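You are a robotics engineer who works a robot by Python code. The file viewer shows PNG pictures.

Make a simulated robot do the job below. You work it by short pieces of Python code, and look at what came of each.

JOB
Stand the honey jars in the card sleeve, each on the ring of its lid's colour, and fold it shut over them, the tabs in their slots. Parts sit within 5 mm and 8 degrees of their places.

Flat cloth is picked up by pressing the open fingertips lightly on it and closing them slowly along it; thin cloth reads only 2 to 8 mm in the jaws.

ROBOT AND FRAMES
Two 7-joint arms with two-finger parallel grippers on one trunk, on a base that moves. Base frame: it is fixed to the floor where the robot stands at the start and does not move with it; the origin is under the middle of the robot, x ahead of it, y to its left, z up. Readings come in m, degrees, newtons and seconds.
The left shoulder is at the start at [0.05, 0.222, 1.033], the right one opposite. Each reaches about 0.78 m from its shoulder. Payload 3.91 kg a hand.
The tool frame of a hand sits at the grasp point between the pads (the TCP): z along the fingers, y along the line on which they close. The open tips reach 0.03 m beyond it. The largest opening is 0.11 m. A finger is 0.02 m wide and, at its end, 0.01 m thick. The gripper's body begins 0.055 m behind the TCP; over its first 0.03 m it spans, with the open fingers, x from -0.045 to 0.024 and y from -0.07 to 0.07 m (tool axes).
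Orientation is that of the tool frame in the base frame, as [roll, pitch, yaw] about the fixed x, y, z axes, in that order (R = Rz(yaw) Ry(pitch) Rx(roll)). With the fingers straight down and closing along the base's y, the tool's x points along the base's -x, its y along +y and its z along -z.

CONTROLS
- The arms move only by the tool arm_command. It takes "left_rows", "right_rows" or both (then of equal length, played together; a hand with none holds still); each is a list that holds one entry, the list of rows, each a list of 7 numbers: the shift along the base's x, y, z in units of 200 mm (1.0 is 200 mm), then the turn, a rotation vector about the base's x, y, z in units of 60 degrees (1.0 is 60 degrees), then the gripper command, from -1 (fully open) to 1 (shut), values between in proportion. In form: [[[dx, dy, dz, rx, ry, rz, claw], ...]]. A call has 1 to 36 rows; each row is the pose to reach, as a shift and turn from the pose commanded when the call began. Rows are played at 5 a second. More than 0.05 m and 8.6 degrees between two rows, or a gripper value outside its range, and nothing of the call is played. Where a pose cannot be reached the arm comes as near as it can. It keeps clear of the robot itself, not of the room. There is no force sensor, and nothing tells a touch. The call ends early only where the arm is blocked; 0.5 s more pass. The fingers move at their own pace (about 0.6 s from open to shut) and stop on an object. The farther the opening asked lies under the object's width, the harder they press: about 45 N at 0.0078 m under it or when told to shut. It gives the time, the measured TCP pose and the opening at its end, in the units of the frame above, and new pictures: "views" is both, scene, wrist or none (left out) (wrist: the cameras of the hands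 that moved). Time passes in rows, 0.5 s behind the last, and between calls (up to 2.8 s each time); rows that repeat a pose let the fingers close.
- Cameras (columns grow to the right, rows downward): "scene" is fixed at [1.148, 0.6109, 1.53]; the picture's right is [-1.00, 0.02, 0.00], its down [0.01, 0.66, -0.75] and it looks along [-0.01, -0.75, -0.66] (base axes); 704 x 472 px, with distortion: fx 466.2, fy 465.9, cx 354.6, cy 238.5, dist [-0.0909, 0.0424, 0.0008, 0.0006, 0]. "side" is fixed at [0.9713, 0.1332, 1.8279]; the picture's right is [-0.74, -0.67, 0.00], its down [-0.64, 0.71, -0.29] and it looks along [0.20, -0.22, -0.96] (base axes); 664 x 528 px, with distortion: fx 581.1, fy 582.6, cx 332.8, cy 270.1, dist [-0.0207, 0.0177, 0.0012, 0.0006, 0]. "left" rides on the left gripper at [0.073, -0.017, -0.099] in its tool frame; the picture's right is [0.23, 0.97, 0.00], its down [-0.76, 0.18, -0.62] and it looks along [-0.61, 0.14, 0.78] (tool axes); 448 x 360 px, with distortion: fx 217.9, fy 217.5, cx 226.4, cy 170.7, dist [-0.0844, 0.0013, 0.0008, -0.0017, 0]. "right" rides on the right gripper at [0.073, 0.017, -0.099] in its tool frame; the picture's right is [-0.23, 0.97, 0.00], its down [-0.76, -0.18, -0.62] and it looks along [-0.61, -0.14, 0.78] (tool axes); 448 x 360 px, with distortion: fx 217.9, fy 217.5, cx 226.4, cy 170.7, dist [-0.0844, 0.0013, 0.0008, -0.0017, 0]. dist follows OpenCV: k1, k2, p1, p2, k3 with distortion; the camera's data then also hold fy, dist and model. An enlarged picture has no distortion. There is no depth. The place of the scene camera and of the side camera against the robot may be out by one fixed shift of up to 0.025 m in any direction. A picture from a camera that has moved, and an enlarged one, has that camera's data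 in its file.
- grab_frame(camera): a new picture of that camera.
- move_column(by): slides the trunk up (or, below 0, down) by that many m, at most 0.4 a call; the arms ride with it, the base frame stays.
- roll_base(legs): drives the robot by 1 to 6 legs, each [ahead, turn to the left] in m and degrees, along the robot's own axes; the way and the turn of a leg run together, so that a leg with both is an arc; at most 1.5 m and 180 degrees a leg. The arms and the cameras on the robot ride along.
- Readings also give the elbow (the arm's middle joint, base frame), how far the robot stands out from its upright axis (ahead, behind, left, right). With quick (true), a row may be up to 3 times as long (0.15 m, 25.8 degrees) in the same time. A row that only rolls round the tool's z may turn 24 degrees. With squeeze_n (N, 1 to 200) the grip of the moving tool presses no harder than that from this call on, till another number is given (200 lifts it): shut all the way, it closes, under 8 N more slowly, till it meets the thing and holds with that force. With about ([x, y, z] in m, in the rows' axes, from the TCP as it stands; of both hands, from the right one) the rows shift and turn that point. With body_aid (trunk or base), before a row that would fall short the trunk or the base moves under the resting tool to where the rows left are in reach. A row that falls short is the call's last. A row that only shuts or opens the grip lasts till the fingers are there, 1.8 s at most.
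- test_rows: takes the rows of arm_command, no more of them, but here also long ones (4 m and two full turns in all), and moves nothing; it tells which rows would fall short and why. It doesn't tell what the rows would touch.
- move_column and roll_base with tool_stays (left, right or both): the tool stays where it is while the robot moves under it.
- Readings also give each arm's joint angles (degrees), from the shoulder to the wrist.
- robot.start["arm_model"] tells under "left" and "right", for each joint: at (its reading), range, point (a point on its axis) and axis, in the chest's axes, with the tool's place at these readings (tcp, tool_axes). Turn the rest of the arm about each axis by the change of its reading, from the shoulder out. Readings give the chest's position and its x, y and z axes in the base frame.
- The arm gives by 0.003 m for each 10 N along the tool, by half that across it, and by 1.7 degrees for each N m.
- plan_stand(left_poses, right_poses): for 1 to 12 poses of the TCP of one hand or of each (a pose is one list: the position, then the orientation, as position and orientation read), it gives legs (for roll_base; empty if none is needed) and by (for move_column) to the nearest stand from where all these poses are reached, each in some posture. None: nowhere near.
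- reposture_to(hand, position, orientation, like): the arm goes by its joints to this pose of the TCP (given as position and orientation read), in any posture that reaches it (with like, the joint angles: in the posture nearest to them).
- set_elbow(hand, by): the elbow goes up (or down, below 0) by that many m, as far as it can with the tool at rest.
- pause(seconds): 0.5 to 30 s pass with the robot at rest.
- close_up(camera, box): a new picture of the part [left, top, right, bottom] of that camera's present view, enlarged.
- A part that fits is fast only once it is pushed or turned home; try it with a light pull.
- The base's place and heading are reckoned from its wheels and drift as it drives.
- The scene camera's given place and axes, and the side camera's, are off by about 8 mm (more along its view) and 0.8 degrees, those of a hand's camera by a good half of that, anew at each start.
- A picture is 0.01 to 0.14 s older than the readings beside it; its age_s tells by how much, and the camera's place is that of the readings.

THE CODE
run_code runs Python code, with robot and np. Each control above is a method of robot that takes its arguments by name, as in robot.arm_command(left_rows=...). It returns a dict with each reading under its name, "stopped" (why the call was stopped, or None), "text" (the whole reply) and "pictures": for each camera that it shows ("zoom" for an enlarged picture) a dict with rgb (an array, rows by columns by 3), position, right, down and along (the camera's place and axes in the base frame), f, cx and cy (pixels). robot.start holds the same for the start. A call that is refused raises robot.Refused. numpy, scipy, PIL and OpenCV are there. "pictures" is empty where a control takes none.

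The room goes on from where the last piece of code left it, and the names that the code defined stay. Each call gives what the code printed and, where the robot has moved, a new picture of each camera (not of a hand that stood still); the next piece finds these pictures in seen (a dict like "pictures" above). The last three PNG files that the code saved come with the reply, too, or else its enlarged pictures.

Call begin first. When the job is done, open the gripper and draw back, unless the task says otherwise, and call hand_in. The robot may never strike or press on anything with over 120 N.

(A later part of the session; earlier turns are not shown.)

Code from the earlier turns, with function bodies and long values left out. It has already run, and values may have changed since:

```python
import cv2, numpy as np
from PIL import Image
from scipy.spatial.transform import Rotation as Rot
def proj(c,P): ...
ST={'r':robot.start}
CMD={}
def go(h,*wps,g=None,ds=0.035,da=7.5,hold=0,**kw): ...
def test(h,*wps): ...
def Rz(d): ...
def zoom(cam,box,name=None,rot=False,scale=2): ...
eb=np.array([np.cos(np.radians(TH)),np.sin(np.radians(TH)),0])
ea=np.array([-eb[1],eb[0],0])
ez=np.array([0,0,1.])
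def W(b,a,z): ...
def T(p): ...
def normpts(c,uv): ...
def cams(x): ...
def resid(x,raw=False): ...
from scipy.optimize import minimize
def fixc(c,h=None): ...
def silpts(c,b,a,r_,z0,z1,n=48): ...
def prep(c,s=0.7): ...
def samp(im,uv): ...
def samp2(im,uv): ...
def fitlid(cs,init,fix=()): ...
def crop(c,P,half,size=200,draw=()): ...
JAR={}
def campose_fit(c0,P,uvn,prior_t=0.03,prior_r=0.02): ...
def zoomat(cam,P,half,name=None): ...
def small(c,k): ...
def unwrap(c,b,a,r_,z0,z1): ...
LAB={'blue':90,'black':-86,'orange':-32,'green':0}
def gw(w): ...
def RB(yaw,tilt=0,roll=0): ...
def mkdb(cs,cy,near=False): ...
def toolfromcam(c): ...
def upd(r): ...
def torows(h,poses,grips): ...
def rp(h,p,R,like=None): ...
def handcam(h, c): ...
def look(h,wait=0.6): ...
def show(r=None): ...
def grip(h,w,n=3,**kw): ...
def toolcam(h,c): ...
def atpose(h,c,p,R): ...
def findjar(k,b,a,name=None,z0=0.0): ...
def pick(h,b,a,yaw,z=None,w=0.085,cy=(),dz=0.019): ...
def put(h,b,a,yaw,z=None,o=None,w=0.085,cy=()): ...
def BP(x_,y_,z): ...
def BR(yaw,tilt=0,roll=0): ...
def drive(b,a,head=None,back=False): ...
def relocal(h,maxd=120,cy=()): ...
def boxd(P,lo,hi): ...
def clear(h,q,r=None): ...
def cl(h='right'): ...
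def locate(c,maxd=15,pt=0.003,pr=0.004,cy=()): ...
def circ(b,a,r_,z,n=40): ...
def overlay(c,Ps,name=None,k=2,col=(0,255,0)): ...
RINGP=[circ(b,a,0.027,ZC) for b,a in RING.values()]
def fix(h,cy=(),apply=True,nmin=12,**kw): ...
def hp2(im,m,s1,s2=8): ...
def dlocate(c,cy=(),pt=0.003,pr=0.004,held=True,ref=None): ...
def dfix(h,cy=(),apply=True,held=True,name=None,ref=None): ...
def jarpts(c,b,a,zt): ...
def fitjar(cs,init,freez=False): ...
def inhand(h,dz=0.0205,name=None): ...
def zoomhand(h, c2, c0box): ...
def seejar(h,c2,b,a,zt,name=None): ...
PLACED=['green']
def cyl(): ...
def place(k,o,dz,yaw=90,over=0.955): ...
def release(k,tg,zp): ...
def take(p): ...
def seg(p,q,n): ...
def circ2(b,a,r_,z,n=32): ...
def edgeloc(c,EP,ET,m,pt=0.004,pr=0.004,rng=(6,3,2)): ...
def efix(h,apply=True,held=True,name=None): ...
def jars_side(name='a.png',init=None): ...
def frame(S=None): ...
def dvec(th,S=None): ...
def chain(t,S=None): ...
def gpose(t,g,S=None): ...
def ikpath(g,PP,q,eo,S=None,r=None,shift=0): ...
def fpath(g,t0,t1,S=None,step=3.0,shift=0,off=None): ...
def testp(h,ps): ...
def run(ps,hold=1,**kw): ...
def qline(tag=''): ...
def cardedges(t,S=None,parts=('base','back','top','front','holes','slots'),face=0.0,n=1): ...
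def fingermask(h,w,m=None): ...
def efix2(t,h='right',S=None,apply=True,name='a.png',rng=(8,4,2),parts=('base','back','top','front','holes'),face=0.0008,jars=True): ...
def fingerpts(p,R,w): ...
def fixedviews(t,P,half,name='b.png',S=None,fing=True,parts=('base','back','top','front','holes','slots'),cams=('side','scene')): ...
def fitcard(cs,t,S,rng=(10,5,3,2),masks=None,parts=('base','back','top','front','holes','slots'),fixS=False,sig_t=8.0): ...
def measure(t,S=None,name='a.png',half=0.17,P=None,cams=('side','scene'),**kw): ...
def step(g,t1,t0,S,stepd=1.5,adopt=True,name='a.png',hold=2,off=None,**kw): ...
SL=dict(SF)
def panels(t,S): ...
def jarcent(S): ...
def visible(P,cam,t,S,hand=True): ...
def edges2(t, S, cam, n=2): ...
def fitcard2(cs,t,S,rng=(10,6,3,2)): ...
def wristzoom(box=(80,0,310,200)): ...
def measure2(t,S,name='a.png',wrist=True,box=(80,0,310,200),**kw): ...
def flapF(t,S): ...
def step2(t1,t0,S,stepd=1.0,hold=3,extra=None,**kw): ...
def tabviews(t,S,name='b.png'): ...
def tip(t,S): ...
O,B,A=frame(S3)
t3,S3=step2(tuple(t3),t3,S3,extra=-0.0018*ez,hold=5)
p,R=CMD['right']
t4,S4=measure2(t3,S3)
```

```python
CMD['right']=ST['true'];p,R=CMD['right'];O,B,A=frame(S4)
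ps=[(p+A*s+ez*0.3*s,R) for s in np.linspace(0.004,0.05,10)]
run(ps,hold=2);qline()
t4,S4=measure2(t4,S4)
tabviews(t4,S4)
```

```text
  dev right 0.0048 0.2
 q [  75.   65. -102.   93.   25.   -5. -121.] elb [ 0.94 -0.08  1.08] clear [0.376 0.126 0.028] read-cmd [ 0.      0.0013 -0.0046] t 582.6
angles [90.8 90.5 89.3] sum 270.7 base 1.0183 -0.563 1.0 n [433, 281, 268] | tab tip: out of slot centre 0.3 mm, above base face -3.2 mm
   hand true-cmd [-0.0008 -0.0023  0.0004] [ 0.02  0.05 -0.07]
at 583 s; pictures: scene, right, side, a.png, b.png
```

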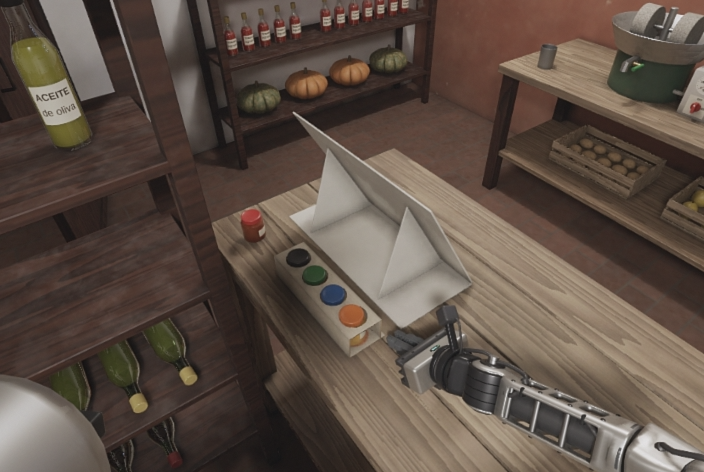

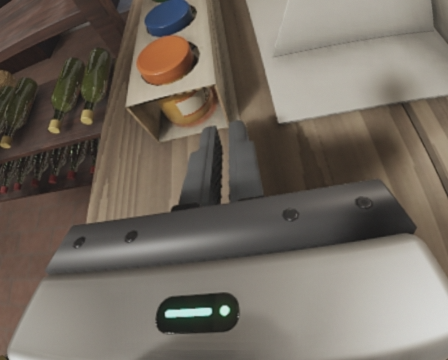

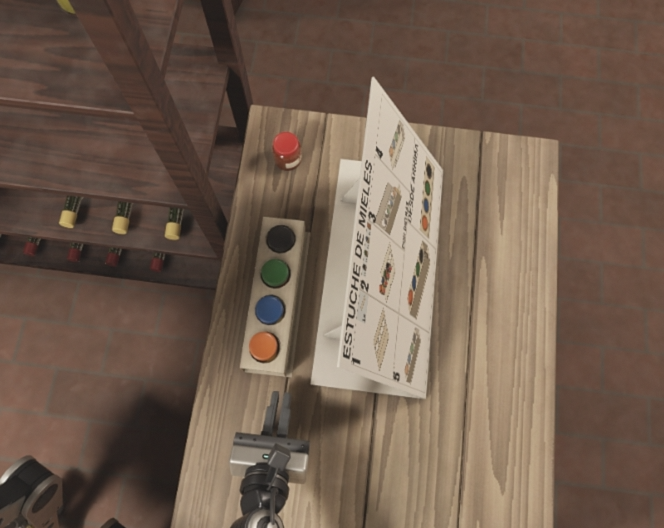

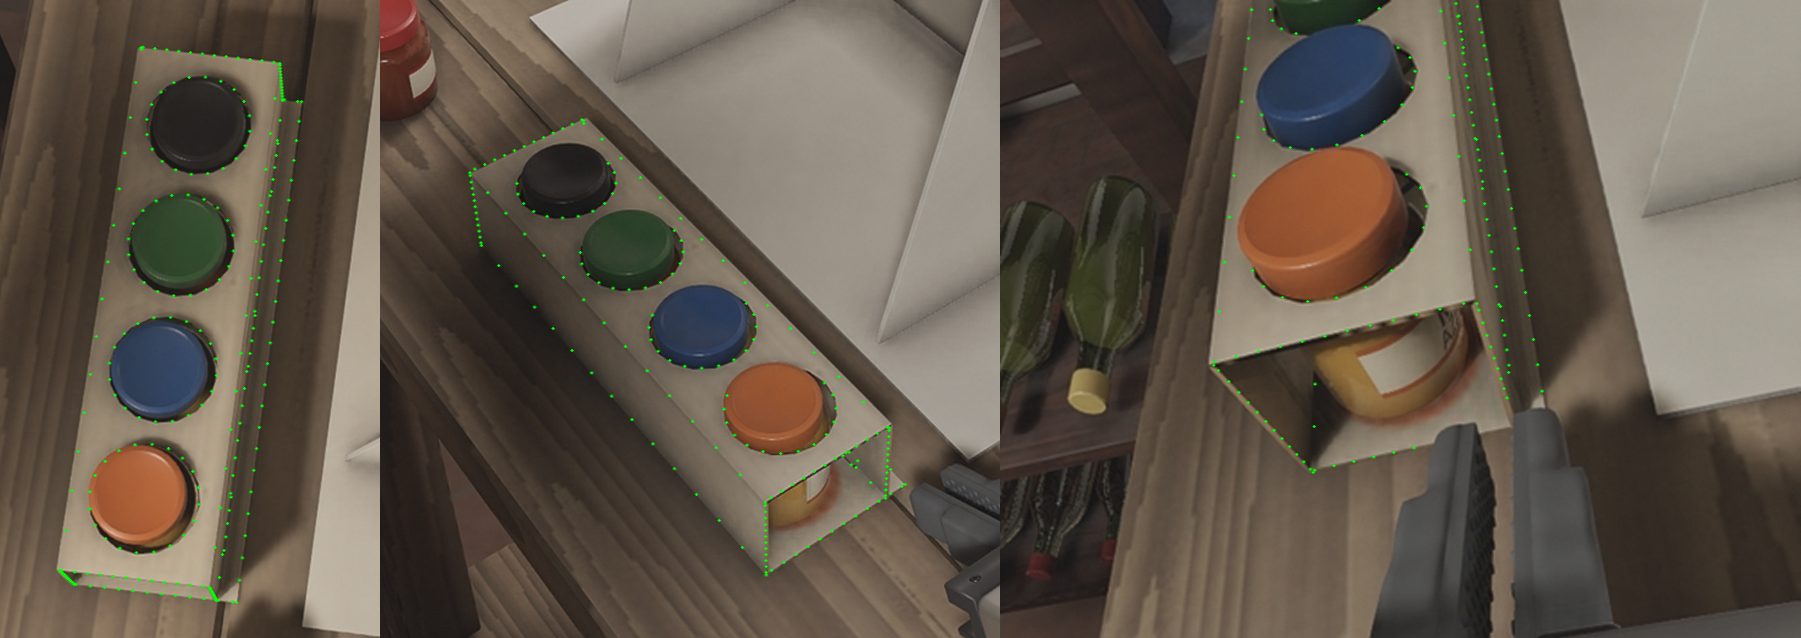

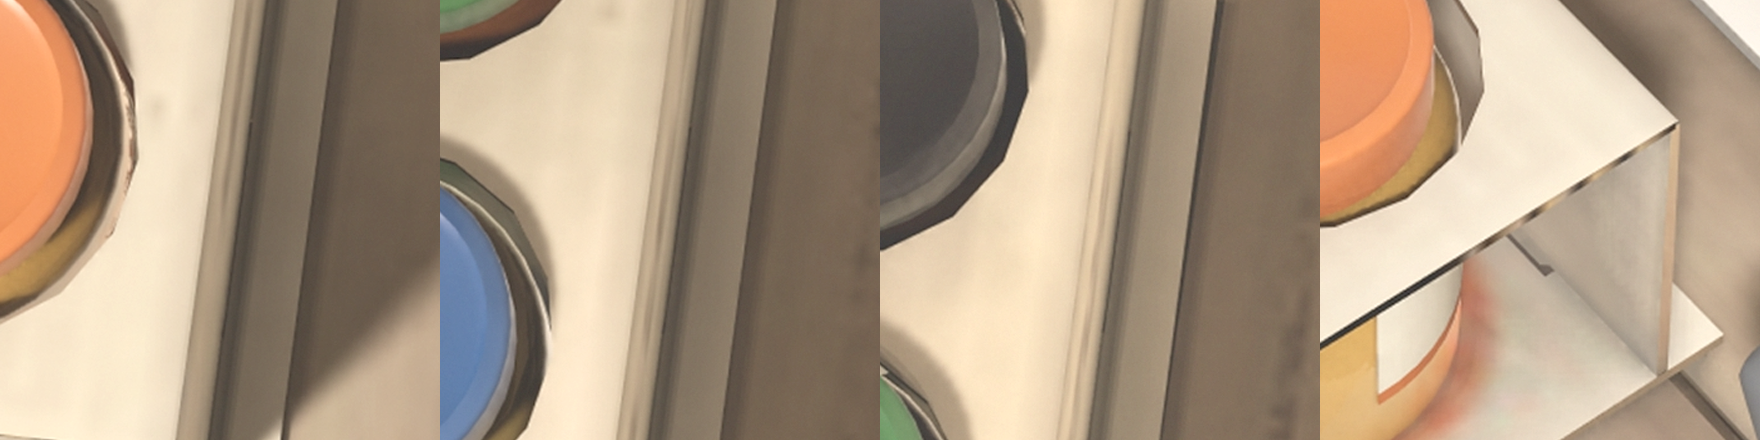

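```python
O,B,A=frame(S4)
print('ring centres rel. to sleeve (from the earlier survey, at SL):')
O0,B0,A0=frame(SL)
print(RINGP)
def jaroffs(S,name='a.png'):
    O,B,A=frame(S);ims=[];out=[]
    for nm,Pc in zip(('orange','blue','green','black'),jarcent(S)):
        P=Pc.copy();P[2]=0.88
        cs=[zoomat(cam,P,0.05) for cam in('side','scene')]
        b,a,_=T(Pc);ini=np.array([b,a,0.022,0.8785,0.886])
        # fit the lid's top rim only (far side silhouette) and the near side silhouette in the side camera
        best=[]
        for c in cs:
            prep(c)
        def f(y,s_,cams):
            q=ini.copy();q[0]+=y[0]*1e-3;q[1]+=y[1]*1e-3;q[3]=0.876;tot=0
            for c in cams:
                uv,nr,near=silpts(c,*q);im=prep(c,s_);g=np.linalg.norm(samp2(im,uv+nr*s_)-samp2(im,uv-nr*s_),axis=1)
                tot+=np.minimum(g,3.0).mean()
            return -tot
        gr=np.arange(-5,5.1,0.5);sc_=[(f((x,y),2.0,cs),x,y) for x in gr for y in gr];_,x,y=min(sc_)
        o=minimize(lambda y:f(y,0.9,cs),[x,y],method='Nelder-Mead',options=dict(initial_simplex=np.array([[x,y],[x+.5,y],[x,y+.5]]),xatol=0.03))
        q=ini.copy();q[:2]+=o.x*1e-3;q[3]=0.876
        print(nm,'offset from ring centre (b,a) mm',o.x.round(1),'|',np.hypot(*o.x).round(1));out.append(q)
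        row=[]
        for c in cs:
            uv,_,_=silpts(c,*q);im=c['rgb'].copy()
            for u in uv:cv2.circle(im,(int(round(u[0])),int(round(u[1]))),2,(0,255,0),-1)
            hh,ww=im.shape[:2];im=im[:,(ww-hh)//2:(ww-hh)//2+hh];row.append(cv2.resize(im,(420,420)))
        ims.append(np.vstack(row))
    Image.fromarray(np.hstack(ims)).save(name);return out
JO=jaroffs(S4)
```

```text
ring centres rel. to sleeve (from the earlier survey, at SL):
[array([[1.1758, 0.089 , 0.8259],
       [1.1731, 0.0923, 0.8259],
       [1.1699, 0.0951, 0.8259],
       [1.1663, 0.0974, 0.8259],
       [1.1625, 0.099 , 0.8259],
       [1.1584, 0.1001, 0.8259],
       [1.1541, 0.1005, 0.8259],
       [1.1499, 0.1003, 0.8259],
       [1.1458, 0.0993, 0.8259],
       [1.1418, 0.0978, 0.8259],
       [1.1382, 0.0956, 0.8259],
       [1.1349, 0.0929, 0.8259],
       [1.1321, 0.0898, 0.8259],
       [1.1298, 0.0862, 0.8259],
       [1.1281, 0.0823, 0.8259],
       [1.1271, 0.0782, 0.8259],
       [1.1267, 0.074 , 0.8259],
       [1.1269, 0.0698, 0.8259],
       [1.1279, 0.0656, 0.8259],
       [1.1294, 0.0617, 0.8259],
       [1.1316, 0.058 , 0.8259],
       [1.1343, 0.0548, 0.8259],
       [1.1374, 0.052 , 0.8259],
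       [1.141 , 0.0497, 0.8259],
       [1.1449, 0.048 , 0.8259],
       [1.149 , 0.0469, 0.8259],
       [1.1532, 0.0465, 0.8259],
       [1.1574, 0.0468, 0.8259],
       [1.1616, 0.0477, 0.8259],
       [1.1655, 0.0492, 0.8259],
       [1.1692, 0.0514, 0.8259],
       [1.1724, 0.0541, 0.8259],
       [1.1752, 0.0573, 0.8259],
       [1.1775, 0.0608, 0.8259],
       [1.1792, 0.0647, 0.8259],
       [1.1803, 0.0688, 0.8259],
       [1.1807, 0.073 , 0.8259],
       [1.1804, 0.0773, 0.8259],
       [1.1795, 0.0814, 0.8259],
       [1.1779, 0.0854, 0.8259]]), array([[ 1.211 ,  0.0392,  0.8259],
       [ 1.2083,  0.0425,  0.8259],
       [ 1.2052,  0.0453,  0.8259],
       [ 1.2016,  0.0476,  0.8259],
       [ 1.1977,  0.0492,  0.8259],
       [ 1.1936,  0.0503,  0.8259],
       [ 1.1894,  0.0507,  0.8259],
       [ 1.1851,  0.0505,  0.8259],
       [ 1.181 ,  0.0495,  0.8259],
       [ 1.1771,  0.048 ,  0.8259],
       [ 1.1734,  0.0458,  0.8259],
       [ 1.1702,  0.0431,  0.8259],
       [ 1.1673,  0.04  ,  0.8259],
       [ 1.1651,  0.0364,  0.8259],
       [ 1.1634,  0.0325,  0.8259],
       [ 1.1623,  0.0284,  0.8259],
       [ 1.1619,  0.0242,  0.8259],
       [ 1.1622,  0.02  ,  0.8259],
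       [ 1.1631,  0.0158,  0.8259],
       [ 1.1646,  0.0119,  0.8259],
       [ 1.1668,  0.0082,  0.8259],
       [ 1.1695,  0.005 ,  0.8259],
       [ 1.1727,  0.0022,  0.8259],
       [ 1.1762, -0.0001,  0.8259],
       [ 1.1801, -0.0018,  0.8259],
       [ 1.1842, -0.0029,  0.8259],
       [ 1.1884, -0.0033,  0.8259],
       [ 1.1927, -0.003 ,  0.8259],
       [ 1.1968, -0.0021,  0.8259],
       [ 1.2007, -0.0005,  0.8259],
       [ 1.2044,  0.0016,  0.8259],
       [ 1.2077,  0.0043,  0.8259],
       [ 1.2105,  0.0075,  0.8259],
       [ 1.2127,  0.011 ,  0.8259],
       [ 1.2144,  0.0149,  0.8259],
       [ 1.2155,  0.019 ,  0.8259],
       [ 1.2159,  0.0232,  0.8259],
       [ 1.2156,  0.0275,  0.8259],
       [ 1.2147,  0.0316,  0.8259],
       [ 1.2132,  0.0356,  0.8259]]), array([[ 1.2463, -0.0106,  0.8259],
       [ 1.2436, -0.0073,  0.8259],
       [ 1.2404, -0.0045,  0.8259],
       [ 1.2368, -0.0022,  0.8259],
       [ 1.2329, -0.0005,  0.8259],
       [ 1.2288,  0.0005,  0.8259],
       [ 1.2246,  0.0009,  0.8259],
       [ 1.2204,  0.0007,  0.8259],
       [ 1.2162, -0.0003,  0.8259],
       [ 1.2123, -0.0018,  0.8259],
       [ 1.2087, -0.004 ,  0.8259],
       [ 1.2054, -0.0067,  0.8259],
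       [ 1.2026, -0.0098,  0.8259],
       [ 1.2003, -0.0134,  0.8259],
       [ 1.1986, -0.0173,  0.8259],
       [ 1.1976, -0.0214,  0.8259],
       [ 1.1971, -0.0256,  0.8259],
       [ 1.1974, -0.0298,  0.8259],
       [ 1.1983, -0.034 ,  0.8259],
       [ 1.1999, -0.0379,  0.8259],
       [ 1.202 , -0.0416,  0.8259],
       [ 1.2047, -0.0448,  0.8259],
       [ 1.2079, -0.0476,  0.8259],
       [ 1.2115, -0.0499,  0.8259],
       [ 1.2154, -0.0516,  0.8259],
       [ 1.2195, -0.0527,  0.8259],
       [ 1.2237, -0.0531,  0.8259],
       [ 1.2279, -0.0528,  0.8259],
       [ 1.232 , -0.0519,  0.8259],
       [ 1.236 , -0.0503,  0.8259],
       [ 1.2396, -0.0482,  0.8259],
       [ 1.2429, -0.0455,  0.8259],
       [ 1.2457, -0.0423,  0.8259],
       [ 1.248 , -0.0388,  0.8259],
       [ 1.2497, -0.0349,  0.8259],
       [ 1.2507, -0.0308,  0.8259],
       [ 1.2511, -0.0265,  0.8259],
       [ 1.2509, -0.0223,  0.8259],
       [ 1.25  , -0.0182,  0.8259],
       [ 1.2484, -0.0142,  0.8259]]), array([[ 1.2815, -0.0604,  0.8259],
       [ 1.2788, -0.0571,  0.8259],
       [ 1.2756, -0.0543,  0.8259],
       [ 1.2721, -0.052 ,  0.8259],
       [ 1.2682, -0.0503,  0.8259],
       [ 1.2641, -0.0493,  0.8259],
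       [ 1.2598, -0.0489,  0.8259],
       [ 1.2556, -0.0491,  0.8259],
       [ 1.2515, -0.0501,  0.8259],
       [ 1.2475, -0.0516,  0.8259],
       [ 1.2439, -0.0538,  0.8259],
       [ 1.2406, -0.0565,  0.8259],
       [ 1.2378, -0.0596,  0.8259],
       [ 1.2355, -0.0632,  0.8259],
       [ 1.2338, -0.0671,  0.8259],
       [ 1.2328, -0.0712,  0.8259],
       [ 1.2324, -0.0754,  0.8259],
       [ 1.2326, -0.0796,  0.8259],
       [ 1.2336, -0.0838,  0.8259],
       [ 1.2351, -0.0877,  0.8259],
       [ 1.2373, -0.0914,  0.8259],
       [ 1.24  , -0.0946,  0.8259],
       [ 1.2431, -0.0974,  0.8259],
       [ 1.2467, -0.0997,  0.8259],
       [ 1.2506, -0.1014,  0.8259],
       [ 1.2547, -0.1025,  0.8259],
       [ 1.2589, -0.1029,  0.8259],
       [ 1.2631, -0.1026,  0.8259],
       [ 1.2673, -0.1017,  0.8259],
       [ 1.2712, -0.1001,  0.8259],
       [ 1.2749, -0.098 ,  0.8259],
       [ 1.2781, -0.0953,  0.8259],
       [ 1.2809, -0.0921,  0.8259],
       [ 1.2832, -0.0885,  0.8259],
       [ 1.2849, -0.0847,  0.8259],
       [ 1.286 , -0.0806,  0.8259],
       [ 1.2864, -0.0763,  0.8259],
       [ 1.2861, -0.0721,  0.8259],
       [ 1.2852, -0.068 ,  0.8259],
       [ 1.2836, -0.064 ,  0.8259]])]
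orange offset from ring centre (b,a) mm [ 1.9 -1. ] | 2.1
blue offset from ring centre (b,a) mm [0.4 0.9] | 1.0
green offset from ring centre (b,a) mm [-0.1 -1.1] | 1.1
black offset from ring centre (b,a) mm [-1.2 -0.3] | 1.3
at 583 s; pictures: a.png
```

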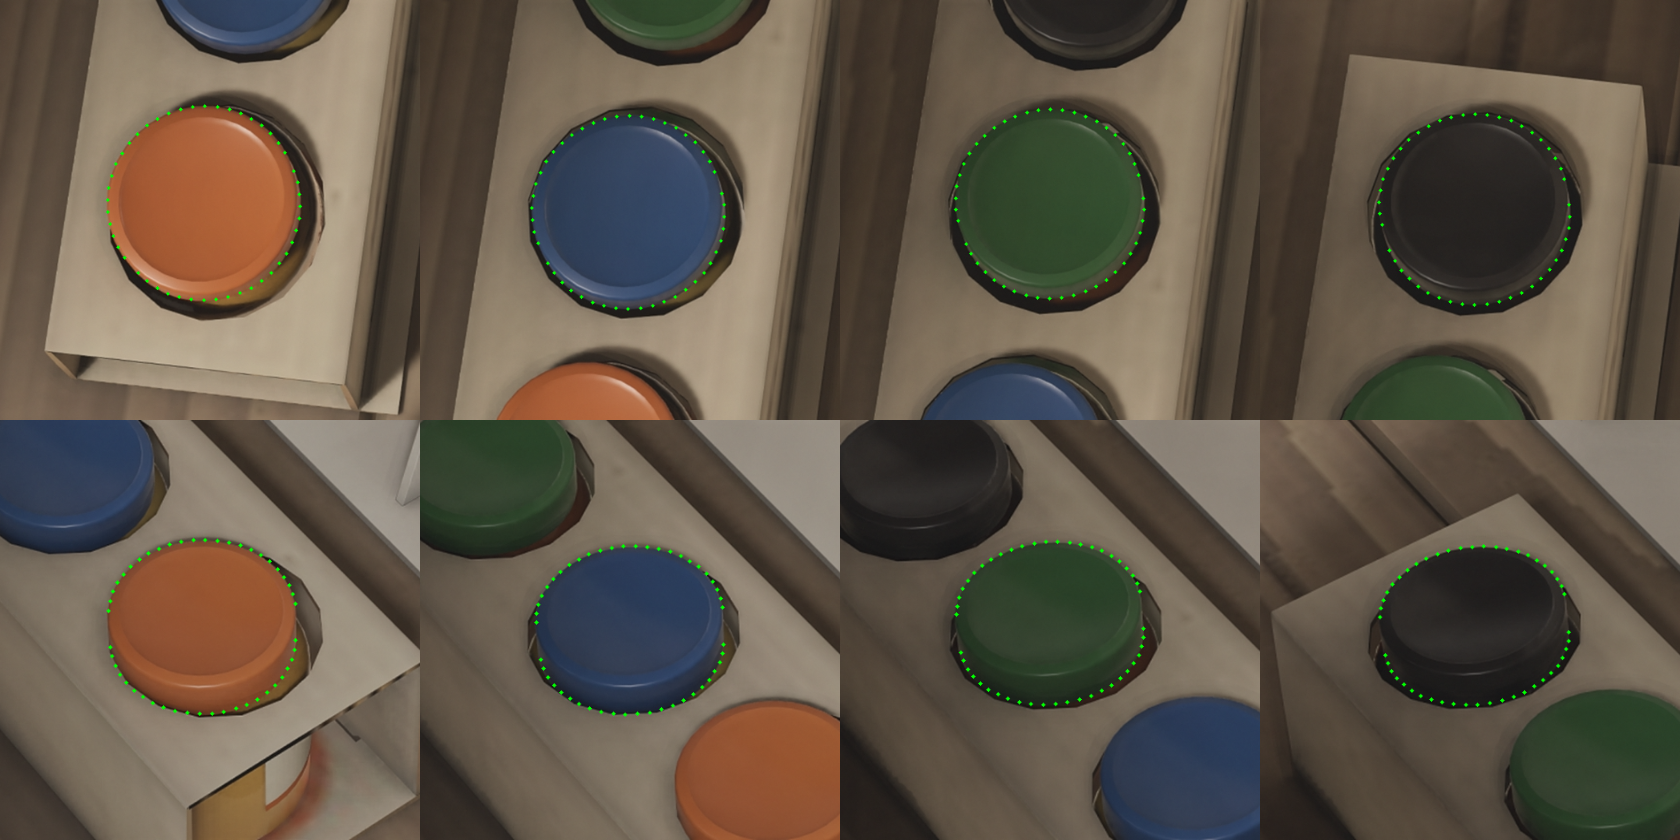

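```python
print(LAB, PLACED if len(str(PLACED))<600 else '')
O,B,A=frame(S4)
c1=zoomat('scene',O-0.05*B-0.02*A+0.015*ez,0.035,'a.png')
z=zoom('right',(130,60,260,165),'b.png')
```

```text
{'blue': 90, 'black': -86, 'orange': -32, 'green': 0} ['green', 'black', 'blue', 'orange']
at 583 s; pictures: a.png, b.png
```

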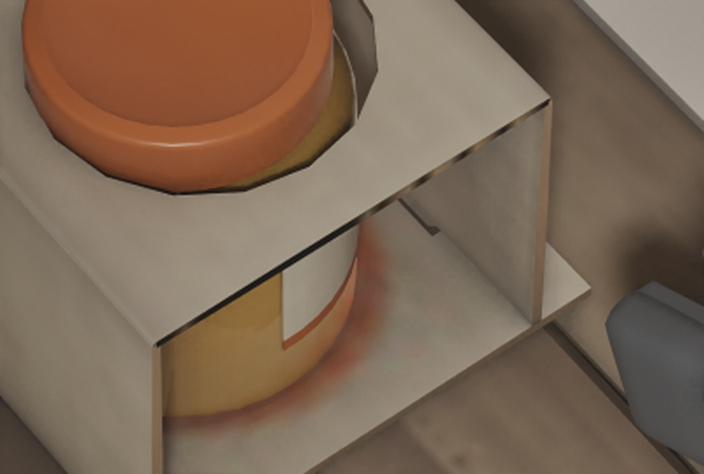

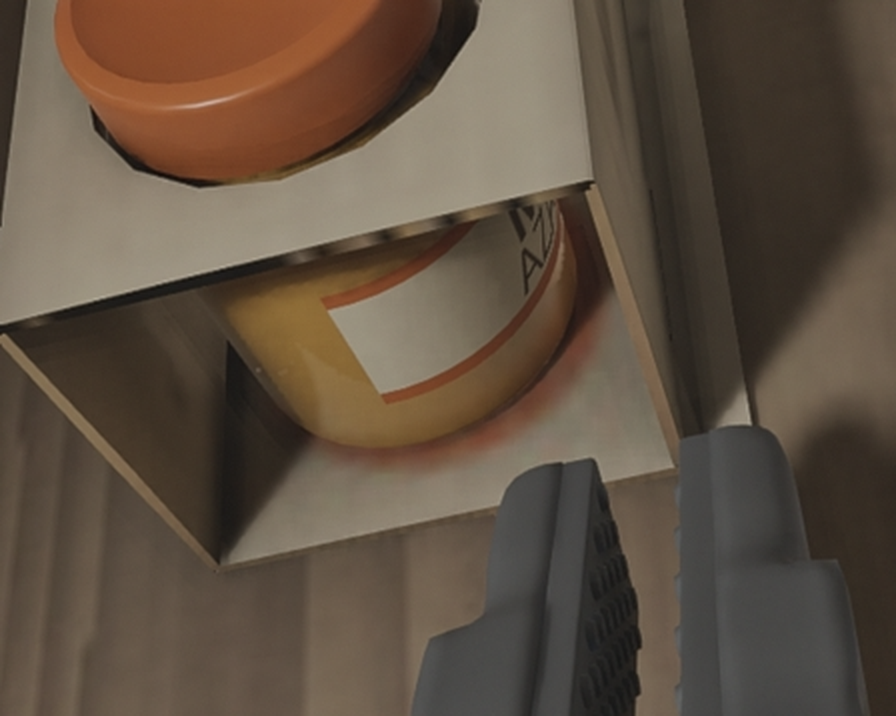

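```python
CMD['right']=ST['true'];p,R=CMD['right'];print(T(p),T(R[:,2]))
w1=(p+0.035*ea+0.02*ez,R)
for yw in (20,-20):
    print(yw,T((Rz(yw)@R)[:,2]))
w2=(p+0.04*ea+0.015*ez-0.085*eb,Rz(20)@R)
print(test('right',w1,w2))
```

```text
[ 0.9478 -0.5079  0.8756] [ 0.0103 -0.8882 -0.4593]
20 [ 0.3135 -0.8311 -0.4593]
-20 [-0.2941 -0.8382 -0.4593]
every row is in reach
at 583 s; pictures: scene, side
```

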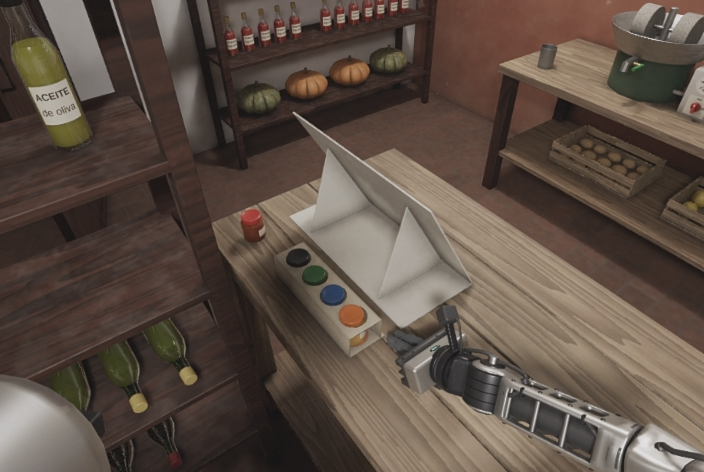

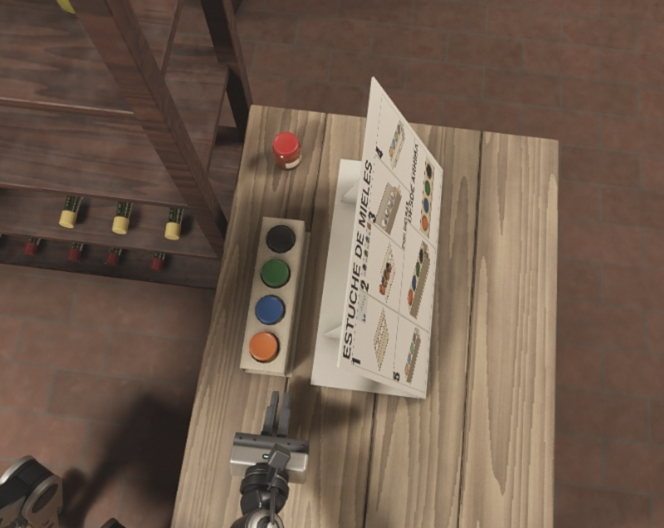

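```python
go('right',w1,ds=0.012,da=3,tol=0.016);qline()
go('right',w2,ds=0.012,da=2.5,hold=2,tol=0.016);qline()
O,B,A=frame(S4)
c=robot.grab_frame(camera='right')['pictures']['right'];ca=atpose('right',c,*CMD['right'])
P=np.array([O-0.069*B-s*A+0.001*ez for s in(0.0,0.037,0.1285,0.22,0.257)])
try:
    uv=proj(ca,P);print(uv.round())
    x0,y0=uv.min(0)-25;x1,y1=uv.max(0)+25
    z=zoom('right',(max(0,x0-20),max(0,y0),x1+20,y1),'a.png')
except Exception as e: print(e)
```

```text
dev right 0.0047 0.2
 q [  82.   73. -108.  101.   27.   -5. -122.] elb [ 0.94 -0.04  1.1 ] clear [0.409 0.146 0.047] read-cmd [ 0.0013  0.0017 -0.0042] t 583.9
  dev right 0.0063 0.4
 q [  96.   60. -134.   64.   16.   44. -110.] elb [ 0.94 -0.1   1.12] clear [0.469 0.099 0.042] read-cmd [ 0.002   0.0037 -0.0048] t 586.0
[[185.  96.]
 [195.  72.]
 [214.  24.]
 [229. -11.]
 [234. -23.]]
at 586 s; pictures: scene, right, side, a.png
```

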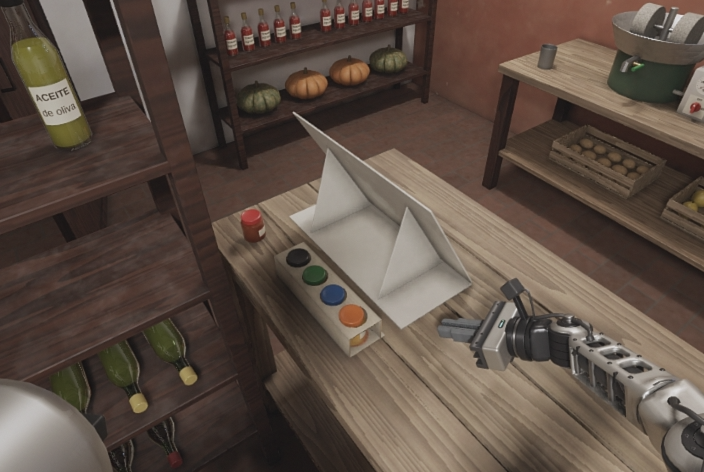

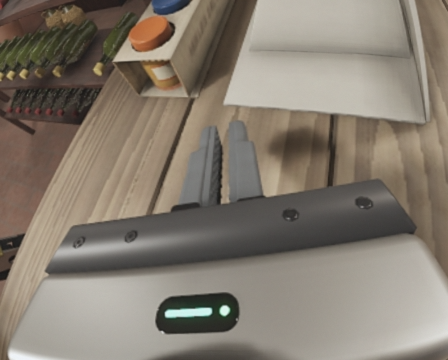

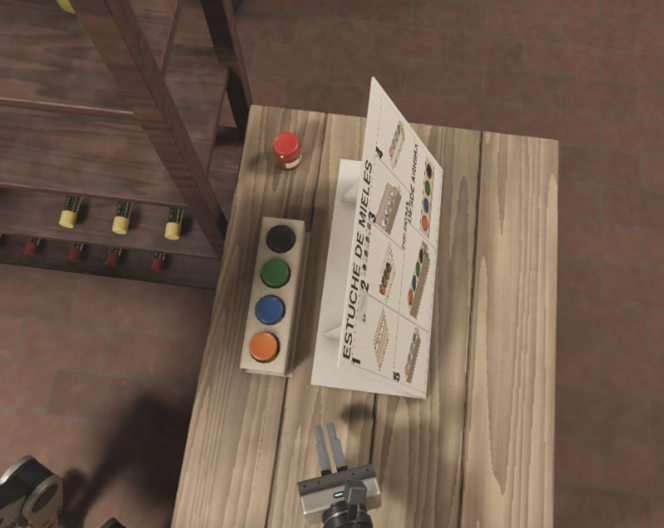

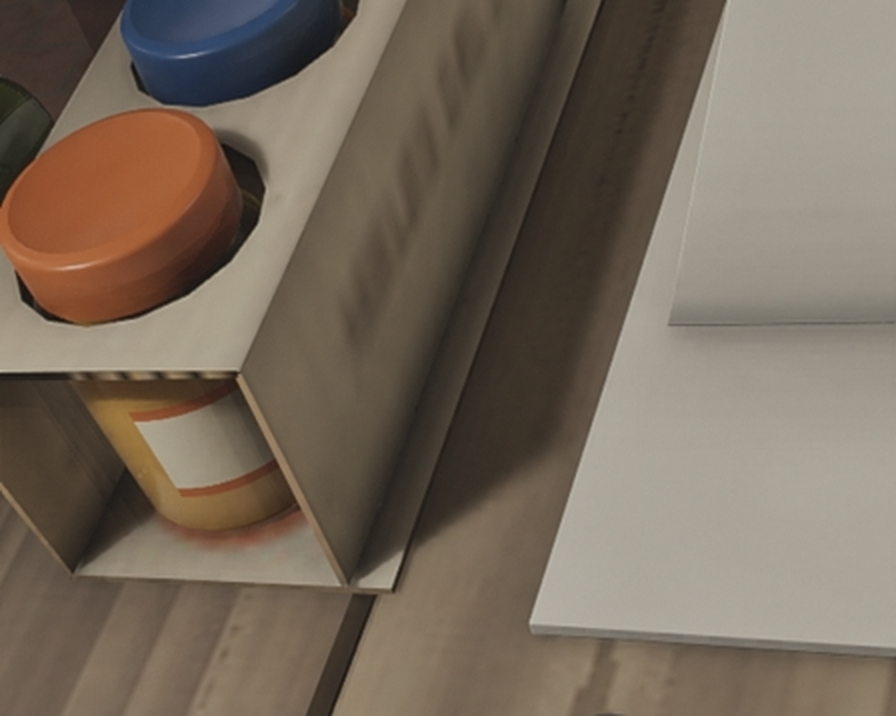

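```python
p,R=CMD['right'];ax=np.cross(R[:,2],ez);ax/=np.linalg.norm(ax)
R2=Rot.from_rotvec(ax*np.radians(12)).as_matrix()@R;print(T(R2[:,2]))
w3=(p+0.045*ez,R);w4=(p+0.05*ez,R2)
tx=test('right',w3,w4);print(tx)
if tx.startswith('every'):
    go('right',w3,w4,ds=0.012,da=2.5,hold=2,tol=0.016);qline()
robot.pause(seconds=30)
t5,S5=measure2(t4,S4,name=None,wrist=False)
c=robot.grab_frame(camera='right')['pictures']['right'];ca=atpose('right',c,*CMD['right'])
uv=proj(ca,P);print(uv.round())
x0,y0=uv.min(0)-12;x1,y1=uv.max(0)+12
z=zoom('right',(max(0,x0-60),max(0,y0-25),x1+20,y1),'a.png')
tabviews(t5,S5)
# far end, seen by the side camera
O,B,A=frame(S5);c=zoomat('side',O-0.06*B-0.235*A+0.01*ez,0.04,'c.png')
```

```text
[ 0.3403 -0.9023 -0.2646]
every row is in reach
  dev right 0.0054 0.2
 q [  88.   66. -116.   66.   15.   47. -111.] elb [ 0.94 -0.07  1.11] clear [0.479 0.108 0.078] read-cmd [ 0.0016  0.003  -0.0042] t 588.9
angles [90.9 90.4 89.4] sum 270.6 base 1.0183 -0.5629 1.01 n [434, 278] | tab tip: out of slot centre 0.4 mm, above base face -3.1 mm
[[206. 147.]
 [214. 128.]
 [230.  89.]
 [243.  60.]
 [247.  51.]]
at 619 s; pictures: scene, right, side, a.png, b.png, c.png
```

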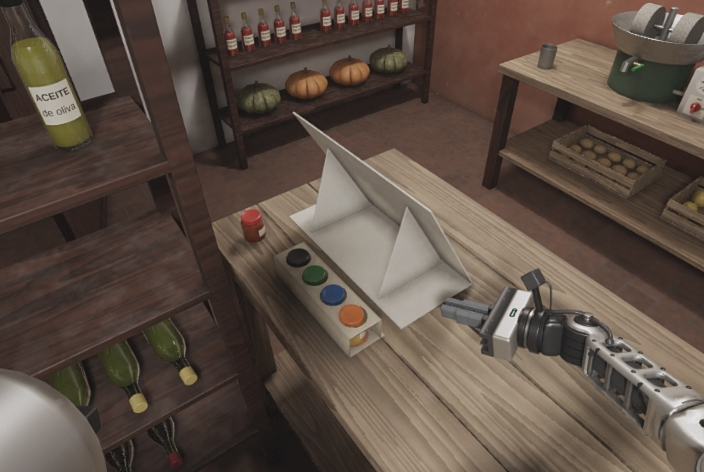

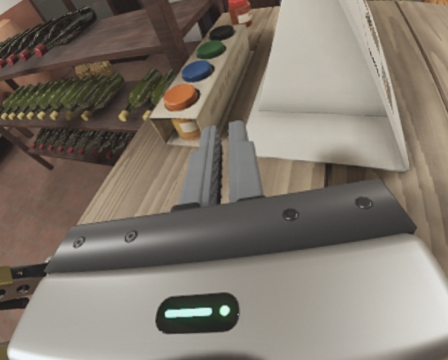

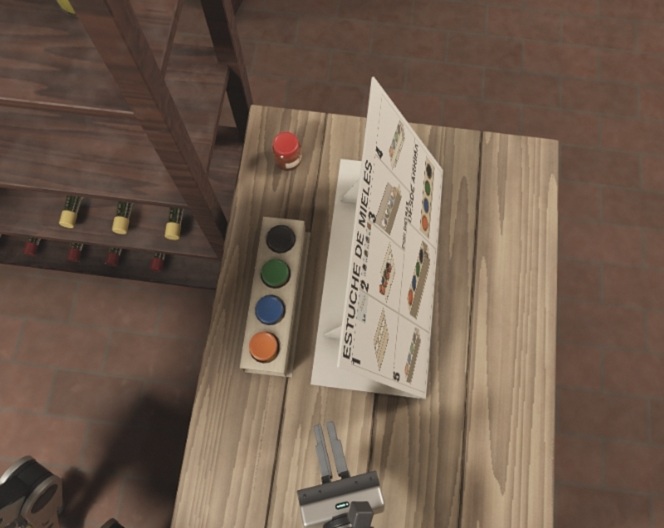

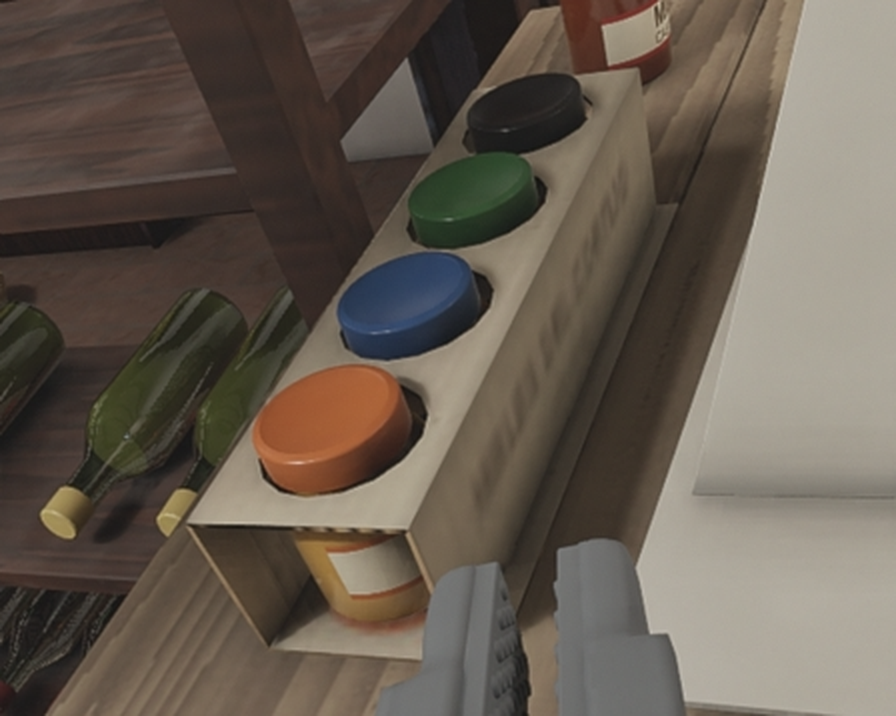

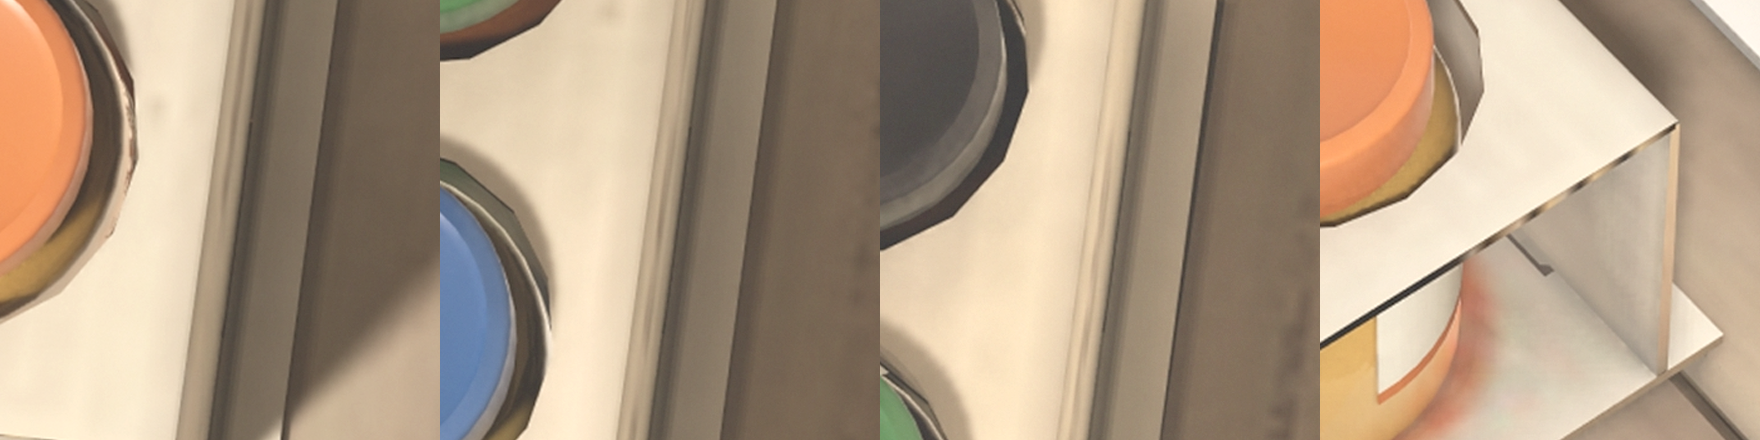

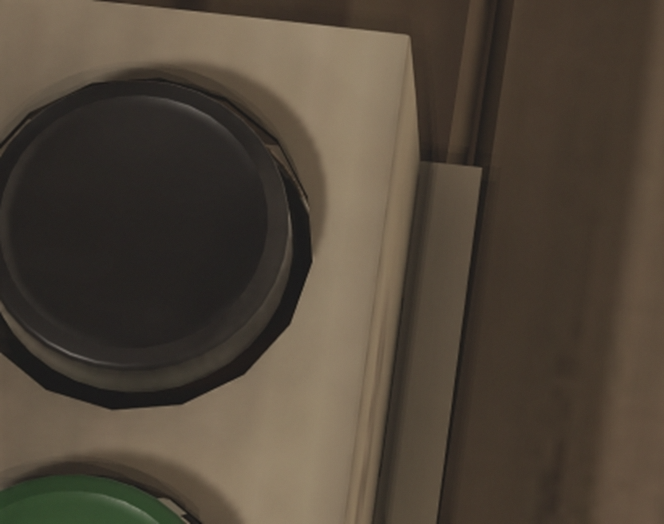

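```python
p,R=CMD['right'];w5=(p+0.06*ea+0.08*ez,R)
tx=test('right',w5);print(tx)
if tx.startswith('every'): go('right',w5,ds=0.015,da=3,hold=1,tol=0.016);qline()
grip('right',0.11,n=5,tol=0.016)
robot.pause(seconds=3)
t6,S6=measure2(t5,S5,name=None,wrist=False)
JO=jaroffs(S6,'a.png')
r=ST['r'];print(r['left_gripper_width'],r['right_gripper_width'],T(r['left_position']),T(r['right_position']))
cs=[zoomat(cam,W(1.0047,-0.9606,0.88),0.05) for cam in('side','scene')];print('red',fitlid(cs,JAR['red'],fix=(2,3,4))[0],JAR['red'])
```

```text
every row is in reach
  dev right 0.0049 0.1
 q [ 104.   82. -117.   80.   -5.   47.  -93.] elb [0.95 0.01 1.13] clear [0.533 0.175 0.159] read-cmd [ 0.0014  0.0027 -0.0038] t 620.8
  dev right 0.0052 0.2
width 0.1096
angles [90.8 90.4 89.3] sum 270.6 base 1.0183 -0.5629 1.01 n [434, 277] | tab tip: out of slot centre 0.4 mm, above base face -3.1 mm
orange offset from ring centre (b,a) mm [ 1.9 -1. ] | 2.2
blue offset from ring centre (b,a) mm [0.4 0.9] | 1.0
green offset from ring centre (b,a) mm [-0.1 -1.1] | 1.1
black offset from ring centre (b,a) mm [-1.3 -0.3] | 1.3
0.1095 0.1096 [ 1.7804 -0.488   1.0019] [ 0.8646 -0.4053  1.0164]
red [ 1.0047 -0.9605  0.022   0.8737  0.8836] [ 1.0047 -0.9606  0.022   0.8737  0.8836]
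at 626 s; pictures: scene, right, side, a.png
```

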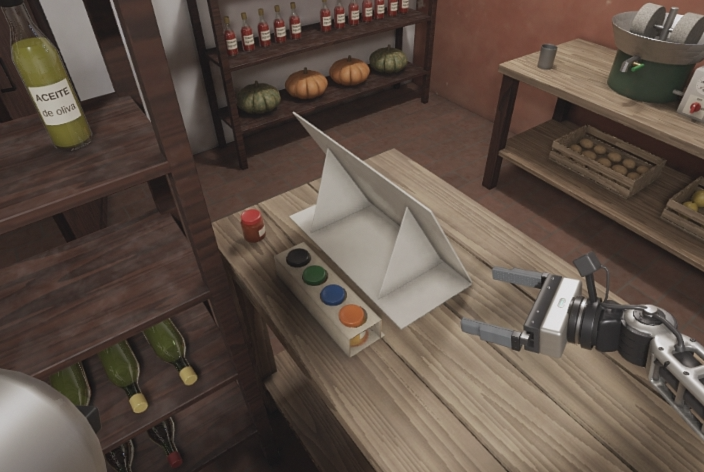

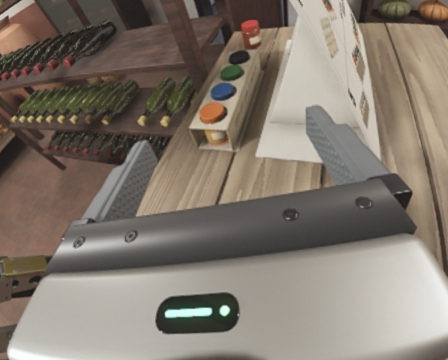

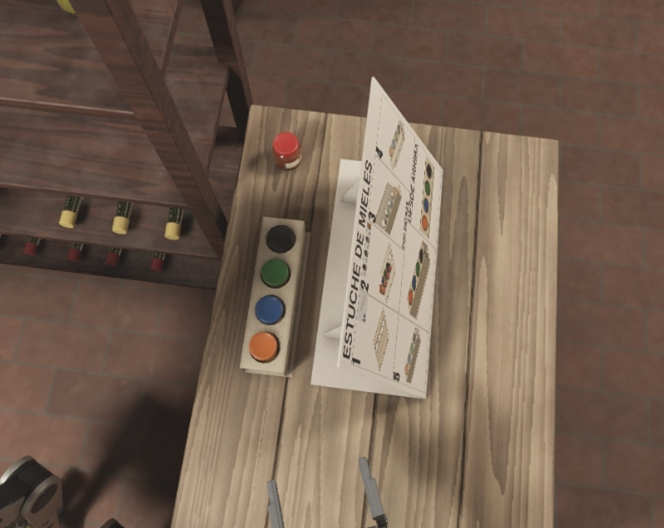

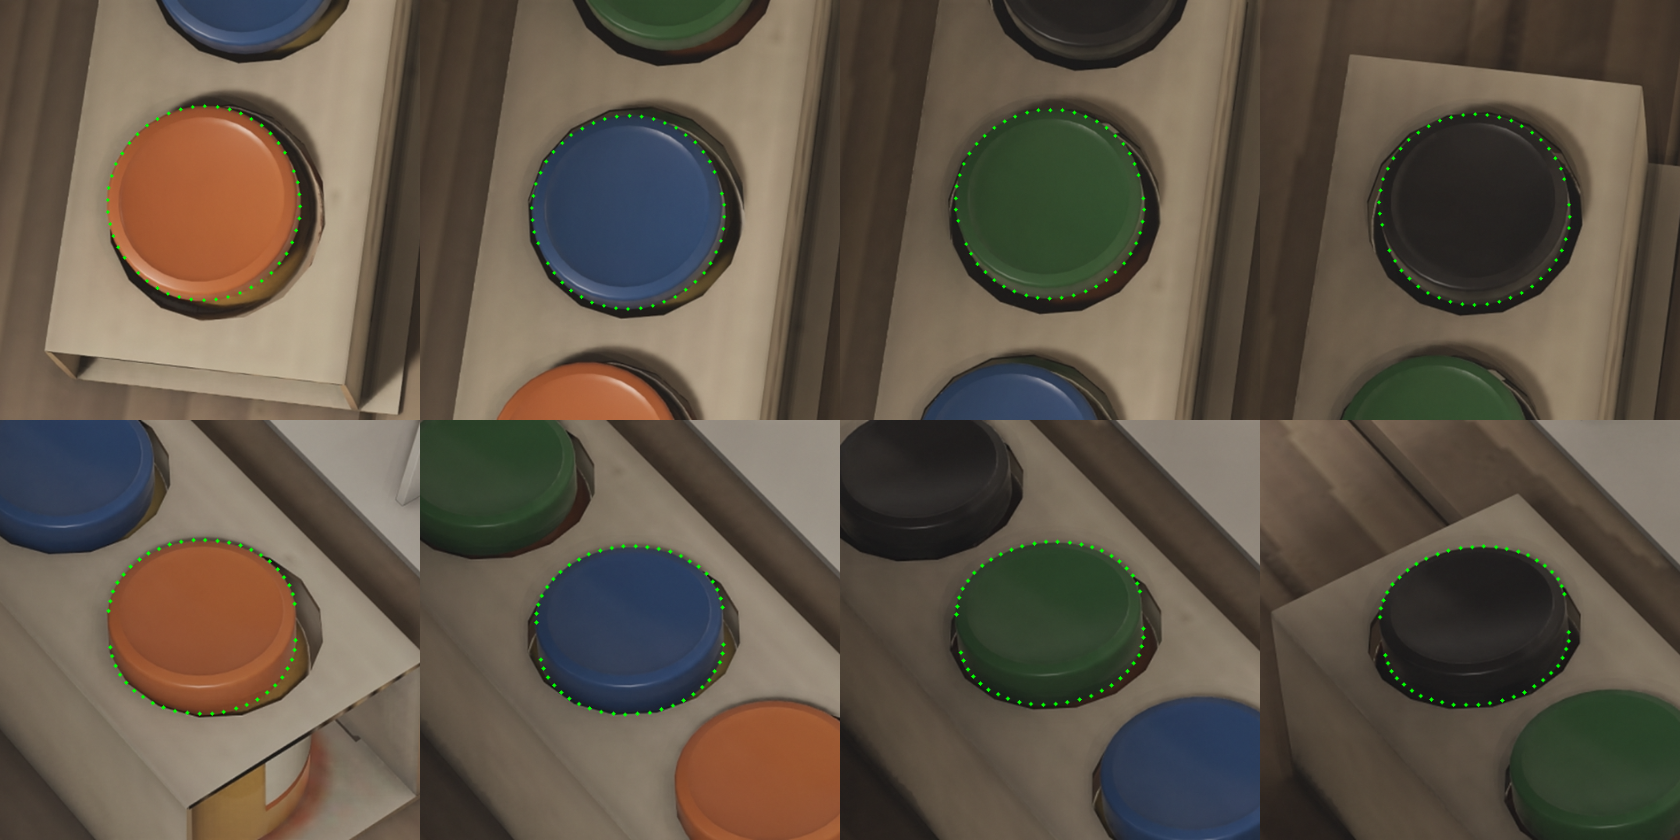

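Request:
hand_in()

```text
Handed in.
```

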